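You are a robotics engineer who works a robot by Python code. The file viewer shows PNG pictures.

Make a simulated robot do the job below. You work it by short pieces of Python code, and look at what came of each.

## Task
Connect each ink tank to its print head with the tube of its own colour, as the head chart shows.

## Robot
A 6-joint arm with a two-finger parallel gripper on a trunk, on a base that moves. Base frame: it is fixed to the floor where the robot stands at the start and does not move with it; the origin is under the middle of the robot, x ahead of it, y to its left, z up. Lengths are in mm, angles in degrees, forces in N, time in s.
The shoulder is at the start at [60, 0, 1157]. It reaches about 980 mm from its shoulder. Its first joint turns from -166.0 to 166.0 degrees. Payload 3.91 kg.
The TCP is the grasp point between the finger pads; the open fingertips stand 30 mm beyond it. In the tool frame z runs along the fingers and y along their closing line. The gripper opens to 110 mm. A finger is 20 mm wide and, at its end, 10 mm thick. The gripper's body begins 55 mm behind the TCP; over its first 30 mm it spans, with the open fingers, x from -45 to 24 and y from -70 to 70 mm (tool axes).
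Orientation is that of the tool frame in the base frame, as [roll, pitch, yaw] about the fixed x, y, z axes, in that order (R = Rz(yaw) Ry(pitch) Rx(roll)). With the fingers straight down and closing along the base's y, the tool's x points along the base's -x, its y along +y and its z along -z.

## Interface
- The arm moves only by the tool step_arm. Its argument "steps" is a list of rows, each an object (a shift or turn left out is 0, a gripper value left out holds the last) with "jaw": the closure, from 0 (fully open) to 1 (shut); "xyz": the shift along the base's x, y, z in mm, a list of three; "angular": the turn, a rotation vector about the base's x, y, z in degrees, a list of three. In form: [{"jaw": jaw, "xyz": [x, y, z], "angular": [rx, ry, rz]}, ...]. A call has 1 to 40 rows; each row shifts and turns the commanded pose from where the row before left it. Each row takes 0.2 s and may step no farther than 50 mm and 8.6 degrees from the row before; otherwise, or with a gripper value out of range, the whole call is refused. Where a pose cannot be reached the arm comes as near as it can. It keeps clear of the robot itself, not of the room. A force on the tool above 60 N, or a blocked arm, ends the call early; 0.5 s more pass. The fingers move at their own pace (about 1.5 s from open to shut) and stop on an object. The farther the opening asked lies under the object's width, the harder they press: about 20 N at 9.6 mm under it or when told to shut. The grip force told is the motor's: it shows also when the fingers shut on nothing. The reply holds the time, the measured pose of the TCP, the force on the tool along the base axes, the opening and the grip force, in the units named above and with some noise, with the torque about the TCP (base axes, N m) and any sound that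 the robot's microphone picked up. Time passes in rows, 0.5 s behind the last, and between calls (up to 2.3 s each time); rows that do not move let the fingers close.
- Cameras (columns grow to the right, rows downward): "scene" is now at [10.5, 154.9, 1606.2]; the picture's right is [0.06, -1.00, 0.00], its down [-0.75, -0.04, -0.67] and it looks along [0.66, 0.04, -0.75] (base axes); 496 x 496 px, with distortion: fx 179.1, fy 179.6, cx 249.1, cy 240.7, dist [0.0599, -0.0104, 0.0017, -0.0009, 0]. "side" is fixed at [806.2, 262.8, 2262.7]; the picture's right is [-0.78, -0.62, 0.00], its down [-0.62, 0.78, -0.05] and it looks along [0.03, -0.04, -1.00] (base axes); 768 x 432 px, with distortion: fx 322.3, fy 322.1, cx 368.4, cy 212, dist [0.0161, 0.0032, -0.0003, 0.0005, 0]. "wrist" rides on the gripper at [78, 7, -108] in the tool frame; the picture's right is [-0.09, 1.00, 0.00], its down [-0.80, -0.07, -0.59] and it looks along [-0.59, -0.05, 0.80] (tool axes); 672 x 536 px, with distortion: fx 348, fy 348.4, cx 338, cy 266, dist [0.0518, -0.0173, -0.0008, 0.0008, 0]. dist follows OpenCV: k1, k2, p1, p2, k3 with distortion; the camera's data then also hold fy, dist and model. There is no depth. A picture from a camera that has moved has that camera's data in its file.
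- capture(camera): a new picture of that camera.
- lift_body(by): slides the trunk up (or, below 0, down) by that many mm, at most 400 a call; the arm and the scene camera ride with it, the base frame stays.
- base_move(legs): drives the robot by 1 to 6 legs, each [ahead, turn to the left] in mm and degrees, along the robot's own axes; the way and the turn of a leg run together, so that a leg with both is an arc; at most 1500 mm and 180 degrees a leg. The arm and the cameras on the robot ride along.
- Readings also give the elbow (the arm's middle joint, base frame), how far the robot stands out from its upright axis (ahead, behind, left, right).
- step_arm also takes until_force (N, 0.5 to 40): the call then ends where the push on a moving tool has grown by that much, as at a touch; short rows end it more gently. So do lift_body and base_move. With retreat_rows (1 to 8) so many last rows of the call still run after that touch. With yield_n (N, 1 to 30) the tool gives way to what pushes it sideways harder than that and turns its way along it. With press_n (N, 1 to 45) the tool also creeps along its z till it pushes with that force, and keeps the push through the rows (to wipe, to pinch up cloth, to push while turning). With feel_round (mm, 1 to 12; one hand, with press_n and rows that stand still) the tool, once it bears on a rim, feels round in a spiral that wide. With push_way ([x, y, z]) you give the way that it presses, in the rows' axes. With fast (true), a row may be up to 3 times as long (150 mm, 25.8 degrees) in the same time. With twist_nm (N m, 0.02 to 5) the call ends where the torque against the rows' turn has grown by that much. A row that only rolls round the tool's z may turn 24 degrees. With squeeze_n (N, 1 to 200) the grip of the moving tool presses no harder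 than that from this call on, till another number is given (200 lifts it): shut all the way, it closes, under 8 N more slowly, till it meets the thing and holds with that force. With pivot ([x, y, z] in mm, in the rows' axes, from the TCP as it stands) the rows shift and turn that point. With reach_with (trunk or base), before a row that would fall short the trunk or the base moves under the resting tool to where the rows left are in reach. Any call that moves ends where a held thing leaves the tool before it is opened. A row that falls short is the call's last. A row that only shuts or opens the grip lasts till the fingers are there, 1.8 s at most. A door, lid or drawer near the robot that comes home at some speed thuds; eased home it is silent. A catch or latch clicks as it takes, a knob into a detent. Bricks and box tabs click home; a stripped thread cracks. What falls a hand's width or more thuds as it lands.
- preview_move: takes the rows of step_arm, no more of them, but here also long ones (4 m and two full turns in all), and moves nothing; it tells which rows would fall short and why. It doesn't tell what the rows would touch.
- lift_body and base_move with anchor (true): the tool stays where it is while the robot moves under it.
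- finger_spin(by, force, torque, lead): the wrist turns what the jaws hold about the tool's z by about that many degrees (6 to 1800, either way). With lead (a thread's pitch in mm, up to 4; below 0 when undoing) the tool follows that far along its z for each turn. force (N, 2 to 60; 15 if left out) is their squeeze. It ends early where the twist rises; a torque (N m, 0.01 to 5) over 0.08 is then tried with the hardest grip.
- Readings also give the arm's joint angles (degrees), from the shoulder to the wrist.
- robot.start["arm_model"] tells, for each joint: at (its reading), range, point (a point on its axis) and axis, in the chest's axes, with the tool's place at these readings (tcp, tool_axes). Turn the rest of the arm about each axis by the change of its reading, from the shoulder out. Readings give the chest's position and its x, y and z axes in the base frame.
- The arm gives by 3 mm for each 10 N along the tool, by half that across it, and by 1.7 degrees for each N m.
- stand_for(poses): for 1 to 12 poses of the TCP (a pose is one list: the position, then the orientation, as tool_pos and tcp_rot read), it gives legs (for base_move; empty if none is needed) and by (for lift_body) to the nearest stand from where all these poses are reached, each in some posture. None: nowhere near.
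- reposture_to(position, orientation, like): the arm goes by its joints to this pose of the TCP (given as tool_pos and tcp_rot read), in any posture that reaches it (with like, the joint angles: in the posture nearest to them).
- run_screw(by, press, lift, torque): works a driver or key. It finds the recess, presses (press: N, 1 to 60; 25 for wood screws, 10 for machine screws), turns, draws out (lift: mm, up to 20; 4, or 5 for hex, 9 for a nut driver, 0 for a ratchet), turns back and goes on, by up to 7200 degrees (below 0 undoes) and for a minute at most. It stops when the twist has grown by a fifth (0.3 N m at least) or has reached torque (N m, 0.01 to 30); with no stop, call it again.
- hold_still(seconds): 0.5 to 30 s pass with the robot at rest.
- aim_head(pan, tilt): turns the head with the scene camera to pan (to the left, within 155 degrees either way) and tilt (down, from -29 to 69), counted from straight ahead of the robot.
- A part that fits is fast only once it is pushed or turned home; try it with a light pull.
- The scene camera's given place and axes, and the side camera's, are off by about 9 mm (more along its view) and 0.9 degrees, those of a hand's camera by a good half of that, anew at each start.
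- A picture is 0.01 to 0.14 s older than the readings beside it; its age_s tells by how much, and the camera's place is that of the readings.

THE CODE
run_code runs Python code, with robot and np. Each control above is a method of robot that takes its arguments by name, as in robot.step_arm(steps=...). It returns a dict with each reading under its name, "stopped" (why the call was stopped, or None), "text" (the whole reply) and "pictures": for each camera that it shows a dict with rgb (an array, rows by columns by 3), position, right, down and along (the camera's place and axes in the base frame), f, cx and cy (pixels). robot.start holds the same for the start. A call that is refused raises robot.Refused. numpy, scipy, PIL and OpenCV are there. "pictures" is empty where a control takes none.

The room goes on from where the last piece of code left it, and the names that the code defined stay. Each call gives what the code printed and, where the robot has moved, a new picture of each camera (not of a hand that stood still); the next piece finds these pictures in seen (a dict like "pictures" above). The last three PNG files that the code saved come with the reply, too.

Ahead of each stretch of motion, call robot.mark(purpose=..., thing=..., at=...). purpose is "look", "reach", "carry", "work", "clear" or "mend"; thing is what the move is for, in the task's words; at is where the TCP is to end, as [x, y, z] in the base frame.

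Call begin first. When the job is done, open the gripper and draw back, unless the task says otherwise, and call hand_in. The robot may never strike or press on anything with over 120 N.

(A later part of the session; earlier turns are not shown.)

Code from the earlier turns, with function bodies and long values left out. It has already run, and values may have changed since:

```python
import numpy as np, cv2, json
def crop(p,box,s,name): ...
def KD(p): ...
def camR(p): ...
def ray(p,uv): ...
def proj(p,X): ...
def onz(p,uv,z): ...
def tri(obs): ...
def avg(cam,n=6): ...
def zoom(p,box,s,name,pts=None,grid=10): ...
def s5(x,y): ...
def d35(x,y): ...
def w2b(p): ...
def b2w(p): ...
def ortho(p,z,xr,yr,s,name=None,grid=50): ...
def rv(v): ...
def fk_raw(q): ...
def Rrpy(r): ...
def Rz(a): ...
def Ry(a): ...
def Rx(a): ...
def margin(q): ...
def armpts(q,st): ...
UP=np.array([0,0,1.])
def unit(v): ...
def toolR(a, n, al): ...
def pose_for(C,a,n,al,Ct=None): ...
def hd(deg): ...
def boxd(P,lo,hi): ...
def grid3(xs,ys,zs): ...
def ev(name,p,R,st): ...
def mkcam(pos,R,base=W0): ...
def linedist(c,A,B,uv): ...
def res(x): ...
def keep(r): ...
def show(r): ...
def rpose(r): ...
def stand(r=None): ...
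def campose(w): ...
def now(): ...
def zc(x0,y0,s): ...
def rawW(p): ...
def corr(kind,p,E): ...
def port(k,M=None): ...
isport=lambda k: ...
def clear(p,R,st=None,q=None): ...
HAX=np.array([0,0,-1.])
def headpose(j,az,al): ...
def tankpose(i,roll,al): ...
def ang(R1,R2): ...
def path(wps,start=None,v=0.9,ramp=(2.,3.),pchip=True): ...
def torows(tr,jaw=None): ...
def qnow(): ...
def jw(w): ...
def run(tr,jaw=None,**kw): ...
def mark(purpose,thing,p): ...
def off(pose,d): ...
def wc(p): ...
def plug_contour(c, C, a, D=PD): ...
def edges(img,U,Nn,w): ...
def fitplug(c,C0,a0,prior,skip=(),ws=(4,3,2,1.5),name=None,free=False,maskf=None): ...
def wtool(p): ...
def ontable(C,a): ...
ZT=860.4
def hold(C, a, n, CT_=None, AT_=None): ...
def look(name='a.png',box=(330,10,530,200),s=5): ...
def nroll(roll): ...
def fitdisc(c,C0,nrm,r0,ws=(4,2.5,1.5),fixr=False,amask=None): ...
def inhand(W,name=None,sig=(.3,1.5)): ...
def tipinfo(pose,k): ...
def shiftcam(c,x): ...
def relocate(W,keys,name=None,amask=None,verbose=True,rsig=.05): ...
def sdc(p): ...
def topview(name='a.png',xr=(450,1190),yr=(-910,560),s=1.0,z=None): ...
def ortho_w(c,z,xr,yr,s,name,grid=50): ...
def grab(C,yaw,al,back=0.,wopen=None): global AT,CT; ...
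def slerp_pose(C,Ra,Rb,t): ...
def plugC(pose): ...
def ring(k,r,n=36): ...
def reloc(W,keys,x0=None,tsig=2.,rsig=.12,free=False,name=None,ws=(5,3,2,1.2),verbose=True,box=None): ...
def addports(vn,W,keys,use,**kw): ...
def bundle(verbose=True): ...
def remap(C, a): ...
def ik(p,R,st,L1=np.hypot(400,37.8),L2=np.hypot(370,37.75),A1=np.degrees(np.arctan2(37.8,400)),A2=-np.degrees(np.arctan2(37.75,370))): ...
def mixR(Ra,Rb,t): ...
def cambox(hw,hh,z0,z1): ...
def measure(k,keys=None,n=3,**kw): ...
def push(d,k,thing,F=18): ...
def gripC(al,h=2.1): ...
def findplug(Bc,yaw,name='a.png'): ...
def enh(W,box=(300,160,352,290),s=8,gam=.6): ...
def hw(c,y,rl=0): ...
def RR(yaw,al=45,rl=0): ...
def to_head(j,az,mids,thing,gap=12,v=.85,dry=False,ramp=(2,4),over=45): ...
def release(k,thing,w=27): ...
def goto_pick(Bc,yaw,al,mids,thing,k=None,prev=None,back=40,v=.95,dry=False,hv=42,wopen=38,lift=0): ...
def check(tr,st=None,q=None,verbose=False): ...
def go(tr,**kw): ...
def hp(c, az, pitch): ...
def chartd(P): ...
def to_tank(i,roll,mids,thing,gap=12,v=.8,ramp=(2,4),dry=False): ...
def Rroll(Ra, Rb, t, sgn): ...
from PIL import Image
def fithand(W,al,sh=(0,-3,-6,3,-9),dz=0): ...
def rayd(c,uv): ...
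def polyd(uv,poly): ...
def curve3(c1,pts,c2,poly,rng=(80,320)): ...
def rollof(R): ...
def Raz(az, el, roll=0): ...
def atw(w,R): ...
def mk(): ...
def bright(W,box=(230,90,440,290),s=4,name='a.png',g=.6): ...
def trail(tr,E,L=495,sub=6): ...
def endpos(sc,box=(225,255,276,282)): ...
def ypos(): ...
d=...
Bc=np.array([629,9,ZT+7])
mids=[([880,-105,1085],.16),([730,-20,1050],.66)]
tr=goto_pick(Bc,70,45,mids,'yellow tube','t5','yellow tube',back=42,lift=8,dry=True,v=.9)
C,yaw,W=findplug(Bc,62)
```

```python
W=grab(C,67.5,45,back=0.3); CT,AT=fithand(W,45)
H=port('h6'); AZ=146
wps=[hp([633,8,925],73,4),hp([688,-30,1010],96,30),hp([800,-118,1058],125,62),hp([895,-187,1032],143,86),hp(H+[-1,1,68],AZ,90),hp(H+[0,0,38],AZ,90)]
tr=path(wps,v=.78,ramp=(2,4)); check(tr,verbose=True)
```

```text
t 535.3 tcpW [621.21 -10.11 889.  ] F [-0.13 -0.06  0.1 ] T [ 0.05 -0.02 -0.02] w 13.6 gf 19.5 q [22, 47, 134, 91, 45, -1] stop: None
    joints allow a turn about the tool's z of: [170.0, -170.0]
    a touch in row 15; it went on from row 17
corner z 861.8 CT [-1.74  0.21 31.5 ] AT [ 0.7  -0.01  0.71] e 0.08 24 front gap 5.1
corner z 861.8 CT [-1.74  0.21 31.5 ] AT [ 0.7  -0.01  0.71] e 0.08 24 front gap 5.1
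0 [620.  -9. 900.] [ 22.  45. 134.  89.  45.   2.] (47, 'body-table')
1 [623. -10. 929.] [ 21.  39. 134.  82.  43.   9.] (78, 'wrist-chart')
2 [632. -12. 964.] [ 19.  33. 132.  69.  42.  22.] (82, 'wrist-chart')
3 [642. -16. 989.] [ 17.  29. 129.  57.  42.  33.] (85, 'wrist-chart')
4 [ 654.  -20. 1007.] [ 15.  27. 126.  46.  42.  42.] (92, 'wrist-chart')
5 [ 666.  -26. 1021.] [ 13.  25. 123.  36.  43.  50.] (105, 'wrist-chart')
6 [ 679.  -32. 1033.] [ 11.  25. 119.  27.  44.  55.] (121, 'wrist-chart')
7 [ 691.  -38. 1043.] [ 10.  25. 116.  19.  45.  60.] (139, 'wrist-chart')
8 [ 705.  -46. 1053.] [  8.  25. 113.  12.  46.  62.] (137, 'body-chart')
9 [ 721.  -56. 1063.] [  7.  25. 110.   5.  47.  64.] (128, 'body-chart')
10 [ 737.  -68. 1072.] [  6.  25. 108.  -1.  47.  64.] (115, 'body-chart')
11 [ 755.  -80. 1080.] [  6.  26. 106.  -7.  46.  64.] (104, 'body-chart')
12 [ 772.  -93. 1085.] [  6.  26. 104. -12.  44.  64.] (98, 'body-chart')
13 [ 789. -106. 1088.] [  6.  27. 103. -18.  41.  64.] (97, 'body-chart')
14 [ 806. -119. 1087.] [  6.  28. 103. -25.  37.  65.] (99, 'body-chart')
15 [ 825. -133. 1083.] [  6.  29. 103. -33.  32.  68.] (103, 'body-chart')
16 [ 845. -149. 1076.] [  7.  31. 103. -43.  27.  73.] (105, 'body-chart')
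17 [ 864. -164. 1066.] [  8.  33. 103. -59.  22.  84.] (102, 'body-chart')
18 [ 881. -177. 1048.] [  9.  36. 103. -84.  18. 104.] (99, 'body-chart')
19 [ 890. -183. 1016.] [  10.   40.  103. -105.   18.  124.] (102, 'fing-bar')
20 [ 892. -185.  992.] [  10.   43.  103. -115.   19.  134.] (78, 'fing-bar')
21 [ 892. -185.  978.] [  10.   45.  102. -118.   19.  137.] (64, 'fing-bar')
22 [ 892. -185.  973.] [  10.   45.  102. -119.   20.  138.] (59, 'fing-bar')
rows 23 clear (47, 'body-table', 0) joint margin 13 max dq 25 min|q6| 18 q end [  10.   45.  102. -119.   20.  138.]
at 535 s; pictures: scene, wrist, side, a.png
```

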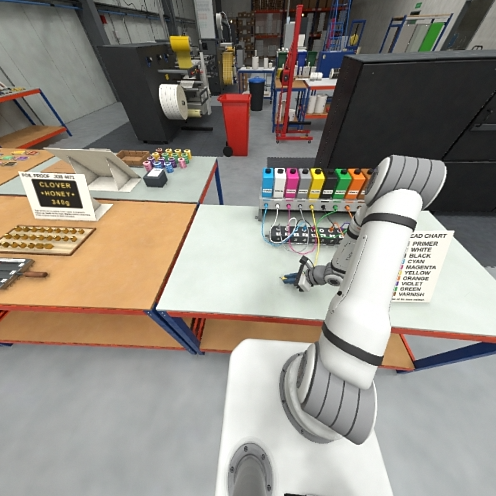

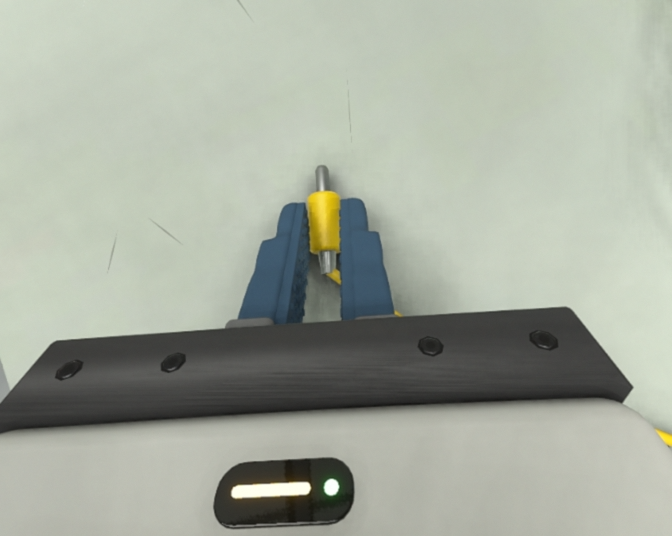

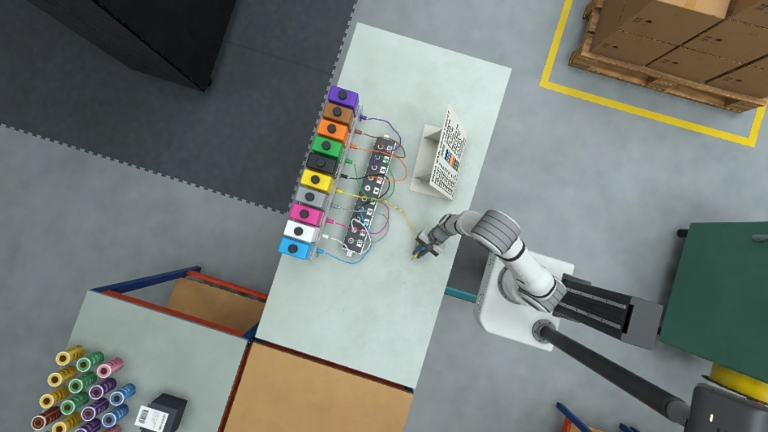

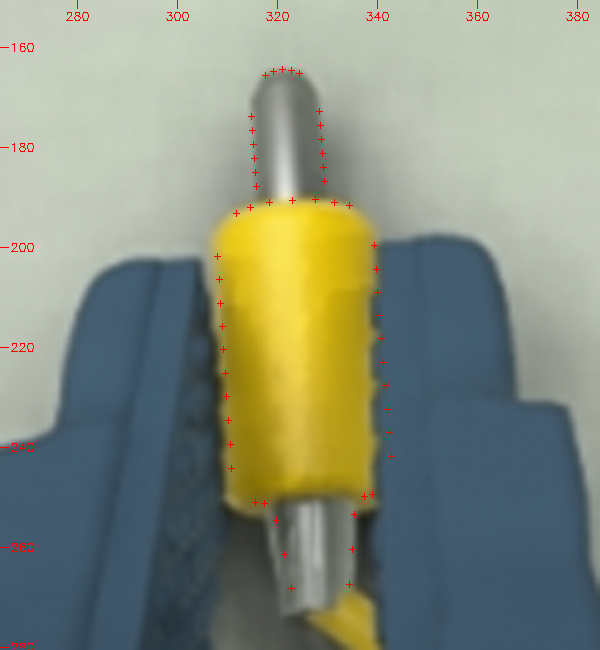

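```python
tr=path(wps,v=.7,ramp=(2,5))
mark('carry','yellow tube',hold(H+[0,0,12.3],HAX,hd(AZ))[0]); go(tr)
W=avg('wrist',3); bright(W)
p=avg('side',4); zoom(p,(325,140,435,250),8,'b.png')
d,W,cc=measure('h6',['h6'])
```

```text
rows 26 clear (46, 'body-table', 0) joint margin 13 max dq 22 min|q6| 18 q end [  10.   45.  102. -119.   20.  138.]
t 540.8 tcpW [ 895.64 -186.96  971.  ] F [-0.73  0.6  -0.5 ] T [0.02 0.02 0.02] w 13.6 gf 20.5 q [10, 46, 102, -120, 19, 139] stop: None
    joints allow a turn about the tool's z of: [30.0, -310.0]
   miss [ 2.21 -0.54 -1.35] 0.30 deg
h6:36/36 
   shift [ 0.72  0.75 -1.66  0.03  0.02  0.01  0.    0.  ] sd [0.52 0.47 0.48]
   tip-port [2.86 0.27 7.88] tilt 0.3 | in hand moved [-0.14 -0.19 -0.13] [ 0.02  0.01 -0.02] 0.13
at 541 s; pictures: scene, wrist, side, a.png, b.png
```

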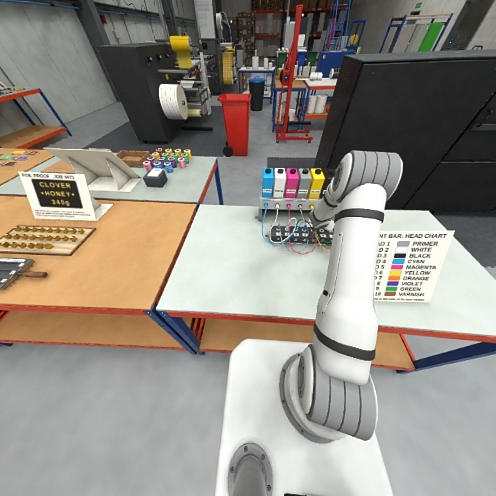

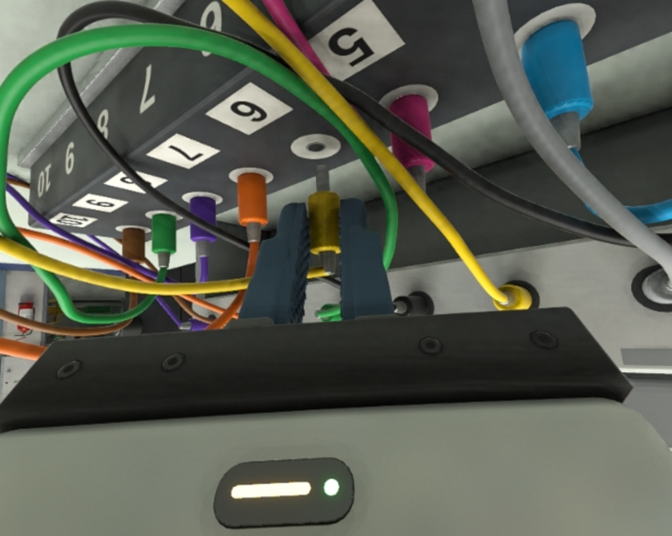

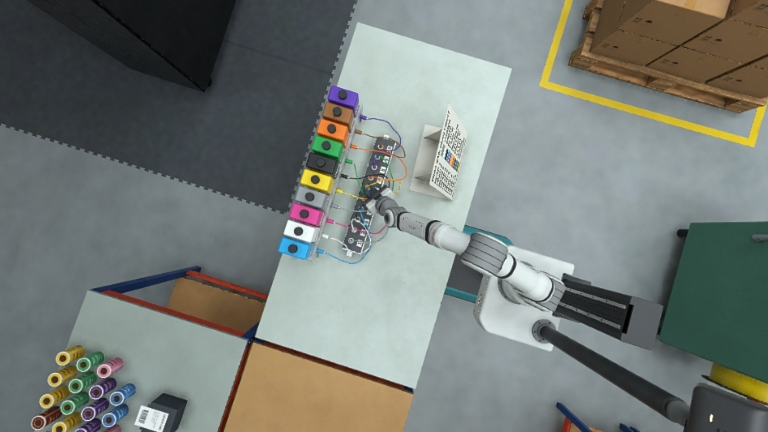

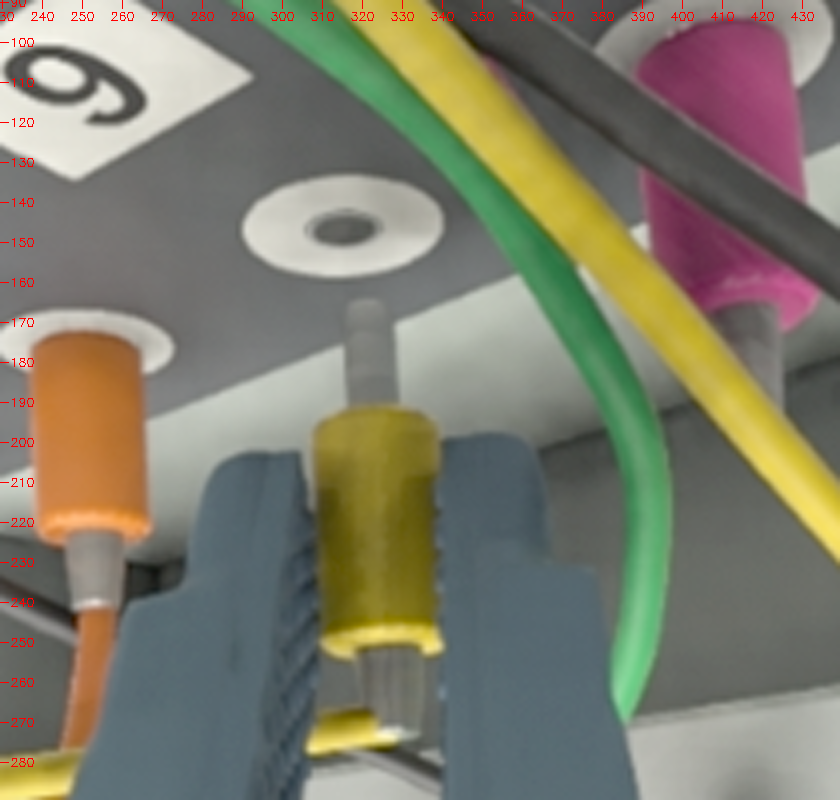

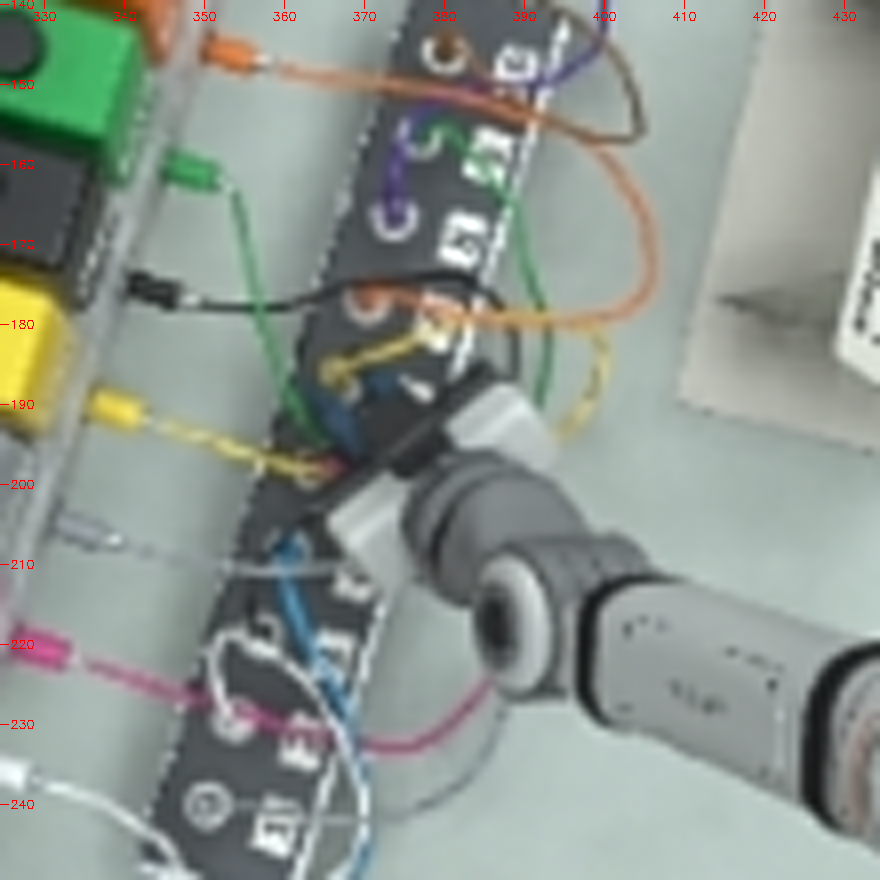

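```python
r=push(d,'h6','yellow tube'); W=avg('wrist',3); bright(W)
p=avg('side',4); zoom(p,(325,140,435,250),8,'b.png')
```

```text
t 544.7 tcpW [ 892.53 -189.19  946.4 ] F [ 4.41  0.87 -5.8 ] T [ 0.03 -0.06  0.04] w 13.6 gf 20.4 q [11, 48, 102, -127, 20, 147] stop: None
    mean force: [3.67, 1.65, -5.1]
    joints allow a turn about the tool's z of: [20.0, -320.0]
    a touch in row 14; it went on from row 16
    heard: snap
at 545 s; pictures: scene, wrist, side, a.png, b.png
```

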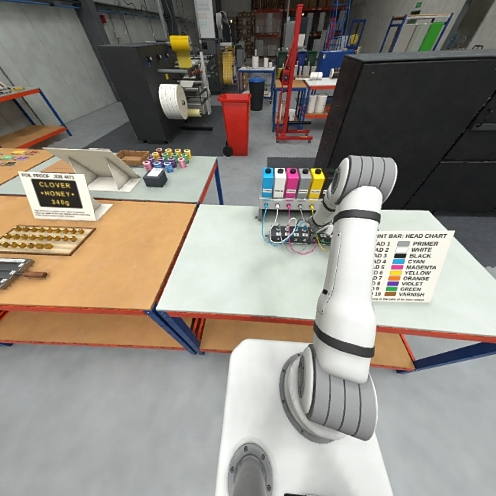

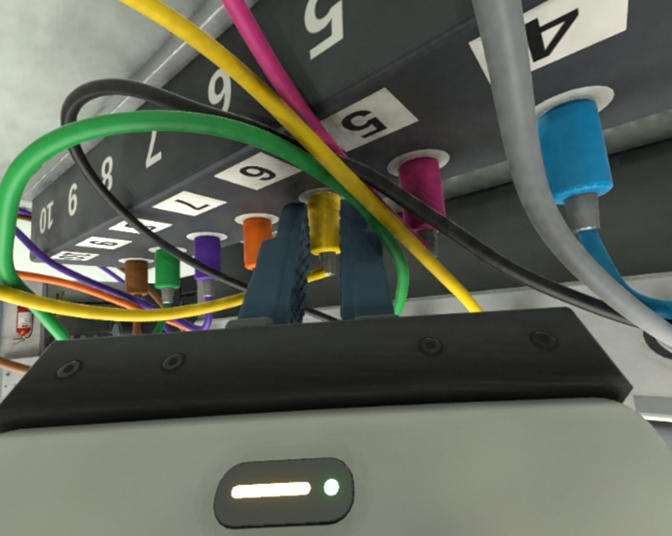

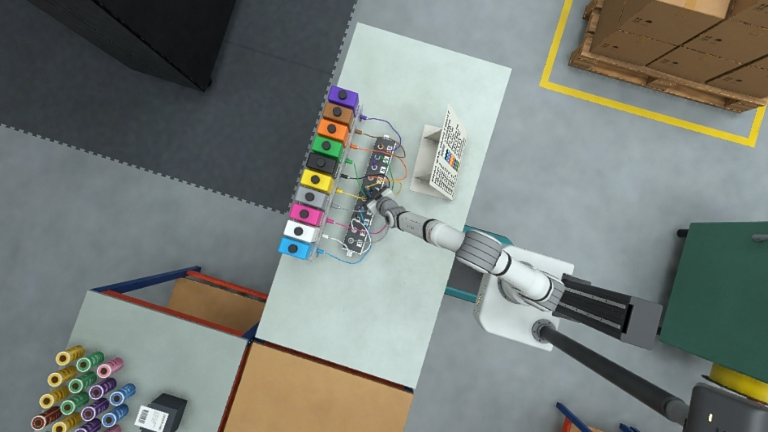

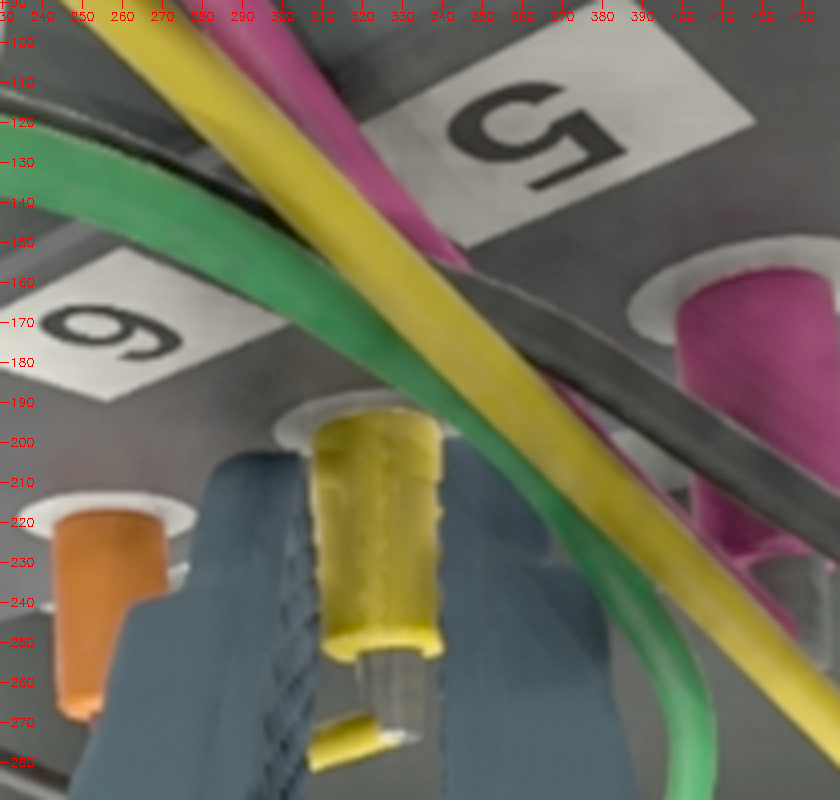

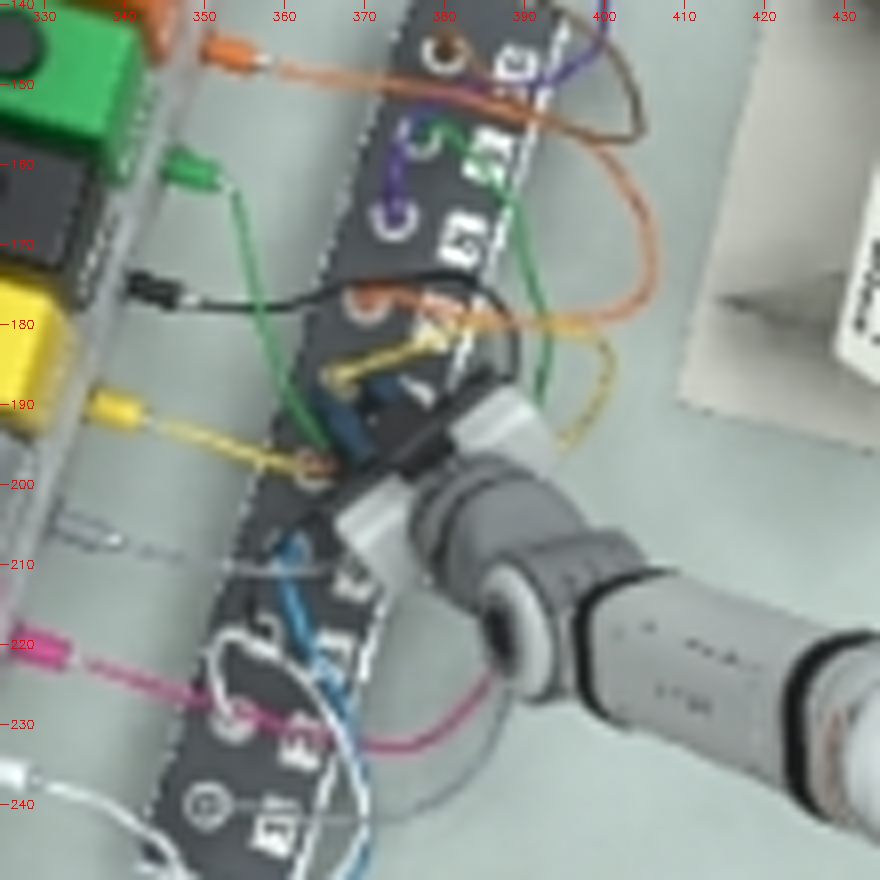

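```python
def mk():
    s=now(); return path([(s[0]-s[1][:,2]*42+[0,0,8],s[1]),(np.array([828,-135,1065.]),Raz(142,48)),(np.array([725,30,1160.]),Raz(140,56))],start=s,v=.8,ramp=(2,3))
q=check(mk(),verbose=True)
if q is not None:
    release('h6','yellow tube',w=25); tr=mk(); mark('clear','yellow tube',tr[-1][0]); run(tr,jaw=lambda i,n:(0.0 if i>4 else None))
    robot.hold_still(seconds=1.0)
    W=avg('wrist',5); im=np.clip(255*(np.asarray(W['rgb'],float)/255)**.8,0,255).astype(np.uint8)
    Image.fromarray(im[:270][::-1,::-1]).resize((1344,540),Image.LANCZOS).save('a.png')
    p=topview('b.png',xr=(520,1190),yr=(-620,220),s=1.45)
    sc=avg('scene',6); zoom(sc,(250,160,460,310),6,'c.png')
```

```text
0 [ 887. -185.  955.] [  10.   47.  103. -126.   21.  146.] (41, 'fing-bar')
1 [ 873. -175.  978.] [  10.   43.  107. -125.   21.  145.] (64, 'fing-bar')
2 [ 856. -162. 1010.] [   8.   38.  111. -116.   20.  138.] (96, 'fing-bar')
3 [ 841. -148. 1042.] [   7.   33.  112. -101.   21.  125.] (96, 'body-chart')
4 [ 824. -130. 1071.] [  4.  28. 114. -85.  22. 112.] (101, 'body-chart')
5 [ 805. -106. 1095.] [  1.  23. 116. -74.  25. 104.] (115, 'body-chart')
6 [ 787.  -80. 1116.] [ -2.  19. 118. -65.  28.  97.] (136, 'body-chart')
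7 [ 769.  -51. 1133.] [ -5.  16. 119. -58.  31.  93.] (164, 'body-chart')
8 [ 751.  -20. 1147.] [ -9.  13. 120. -53.  34.  91.] (194, 'body-chart')
9 [ 736.    8. 1155.] [-13.  11. 120. -50.  37.  91.] (221, 'body-chart')
10 [ 728.   24. 1159.] [-15.  11. 120. -48.  39.  92.] (238, 'body-chart')
11 [ 725.   30. 1160.] [-16.  10. 120. -48.  39.  92.] (243, 'body-chart')
rows 12 clear (41, 'fing-bar', 0) joint margin 27 max dq 15 min|q6| 20 q end [-16.  10. 120. -48.  39.  92.]
t 548.2 tcpW [ 723.34   31.51 1161.  ] F [ 0.83  0.21 -0.3 ] T [-0.03 -0.01  0.01] w 109.8 gf 0.0 q [-16, 10, 121, -47, 39, 92] stop: None
    joints allow a turn about the tool's z of: [80.0, -260.0]
   miss [-2.23  1.95  0.47] 0.27 deg
at 549 s; pictures: scene, wrist, side, a.png, b.png, c.png
```

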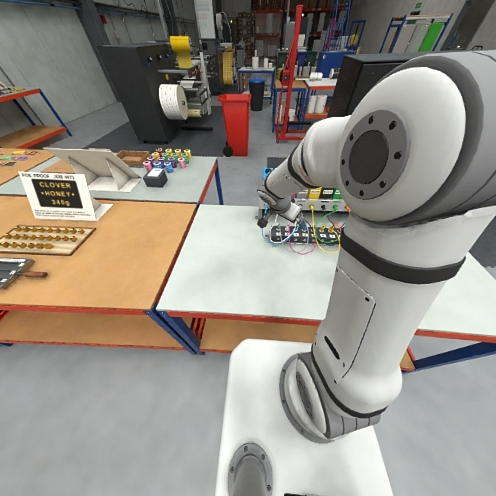

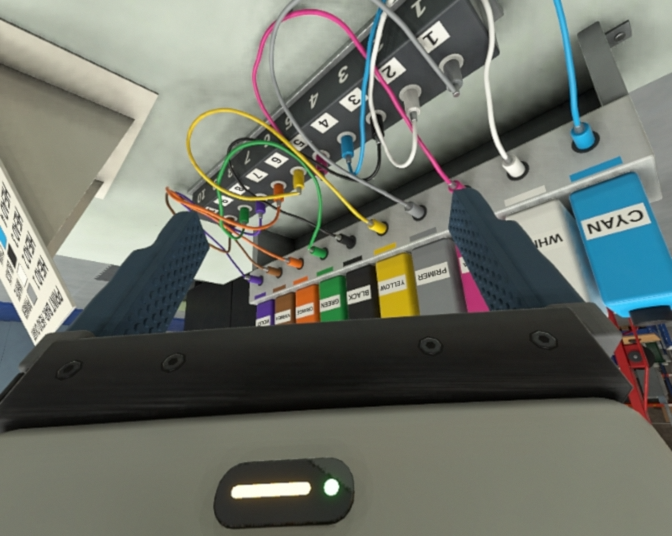

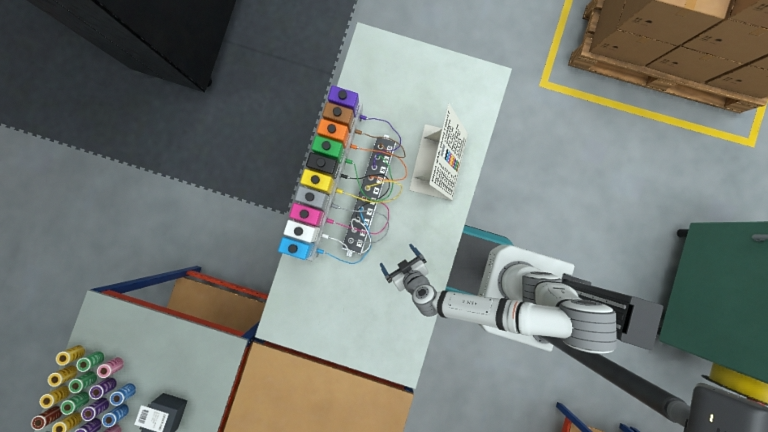

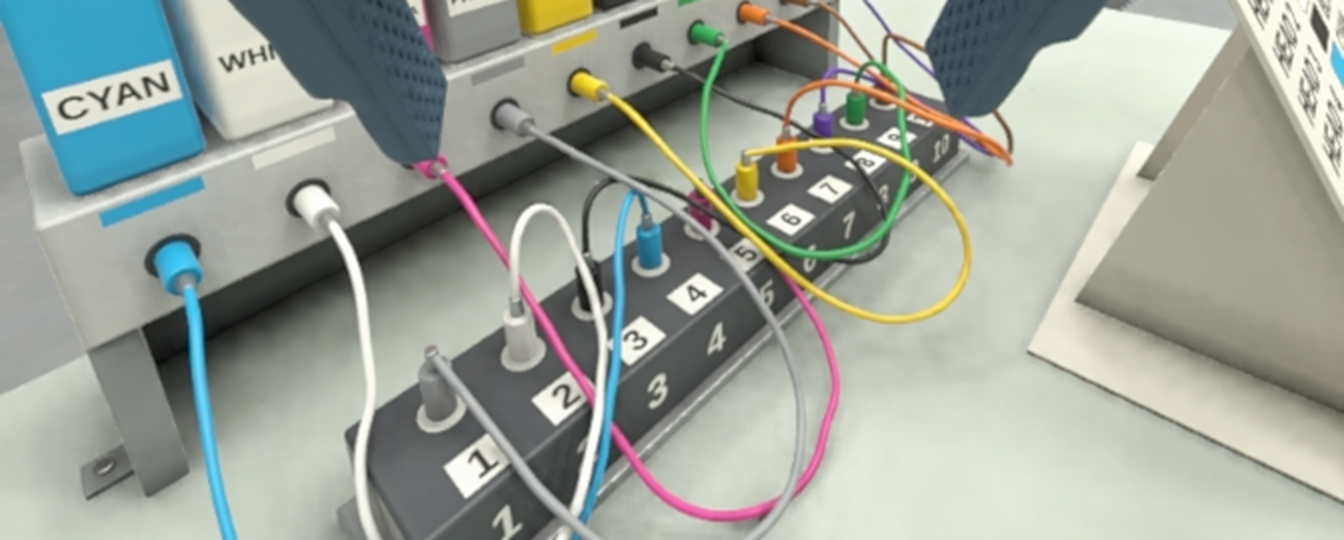

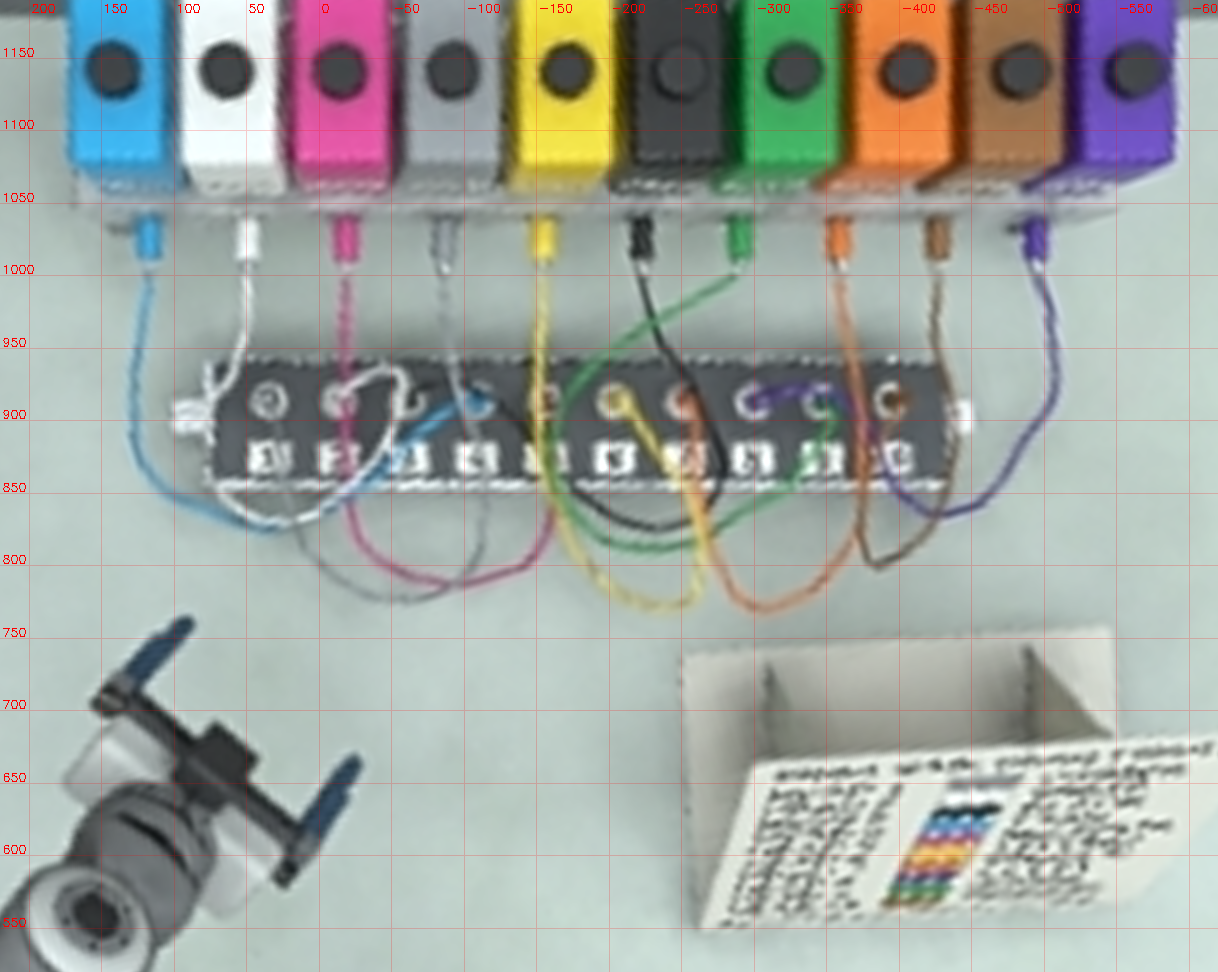

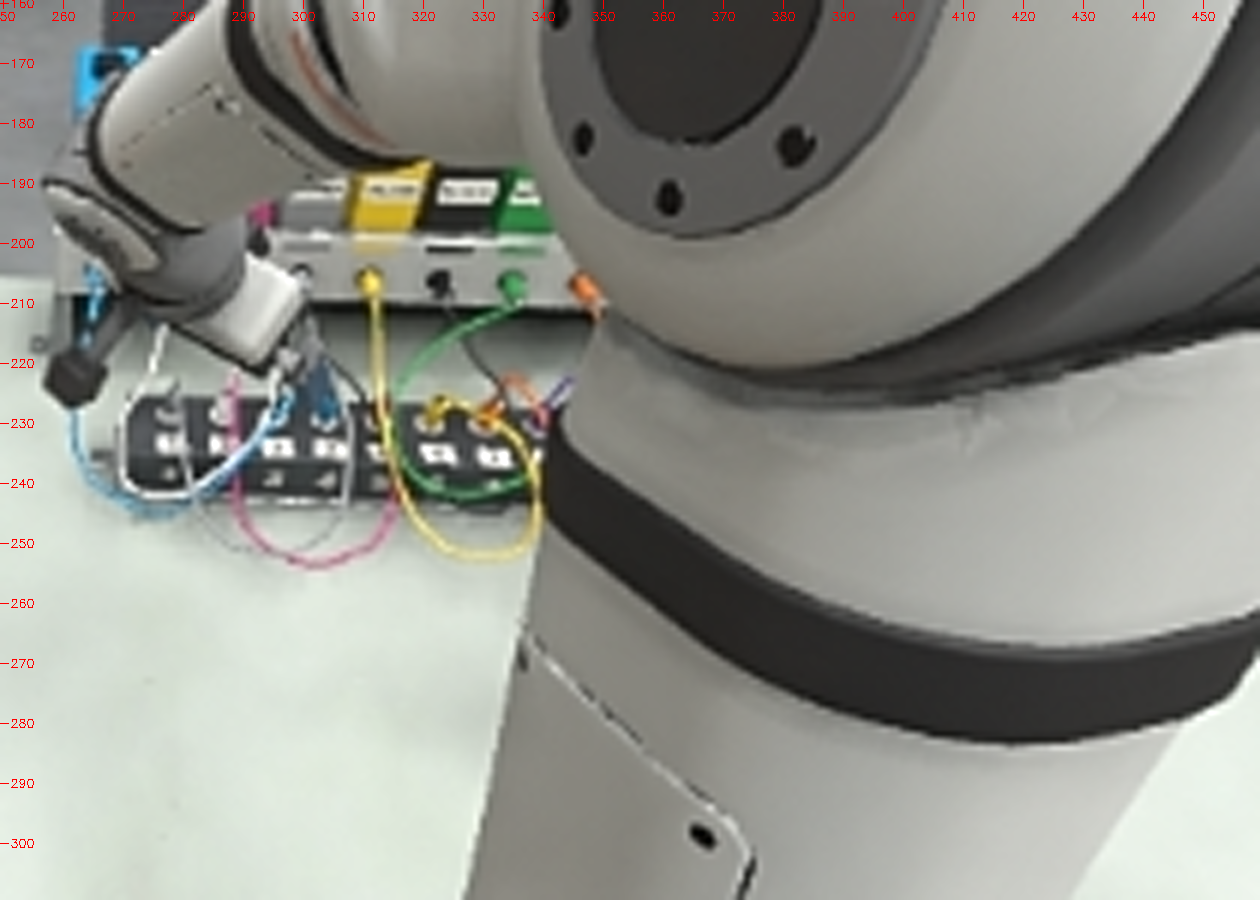

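```python
a0=np.asarray(robot.start['pictures']['side']['rgb'])[10:400,240:540]; a1=np.asarray(avg('side',3)['rgb'])[10:400,240:540]
Image.fromarray(np.hstack([a0,a1]).astype(np.uint8)).resize((1320,858),Image.LANCZOS).save('a.png')
```

```text
at 549 s; pictures: a.png
```

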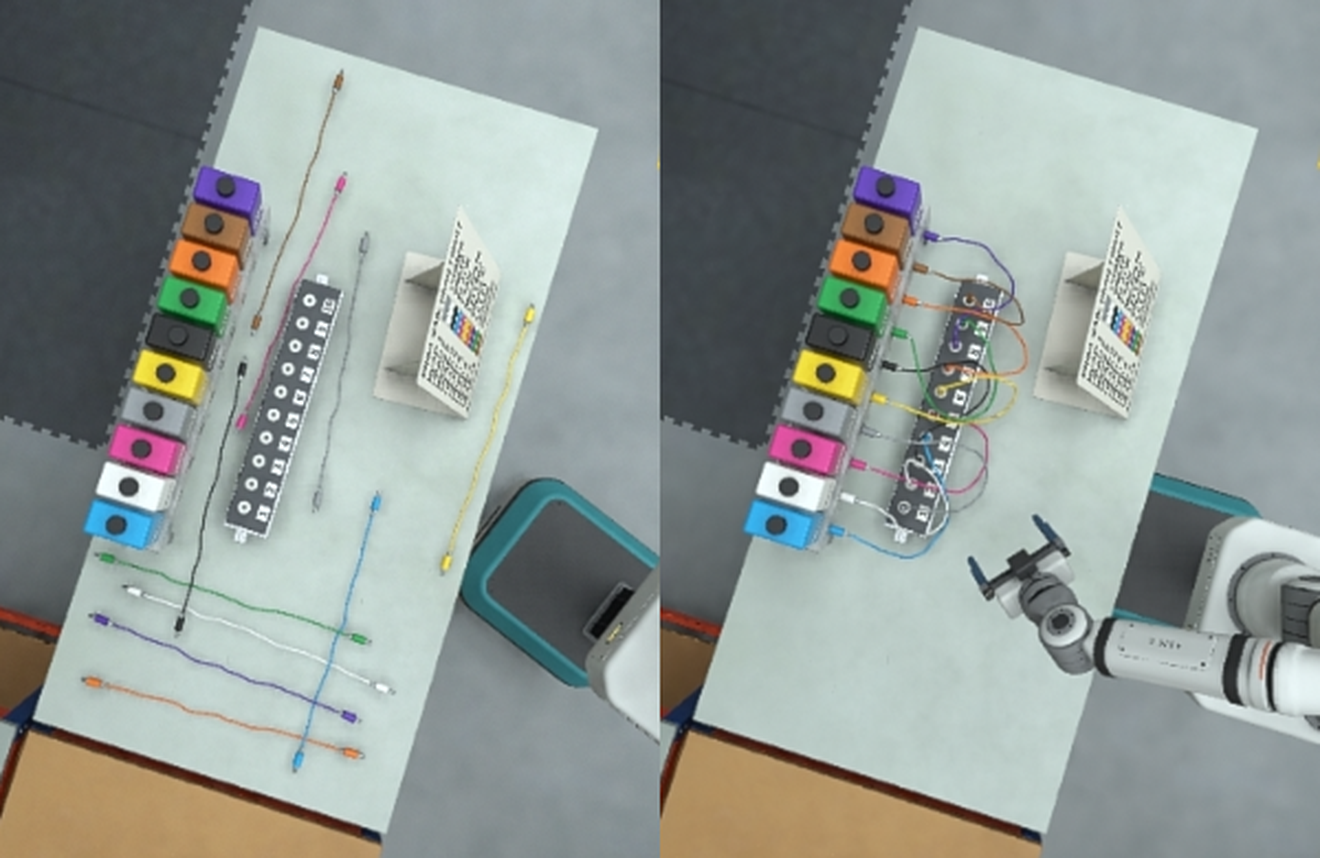

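Request:
hand_in()

```text
Handed in.
```

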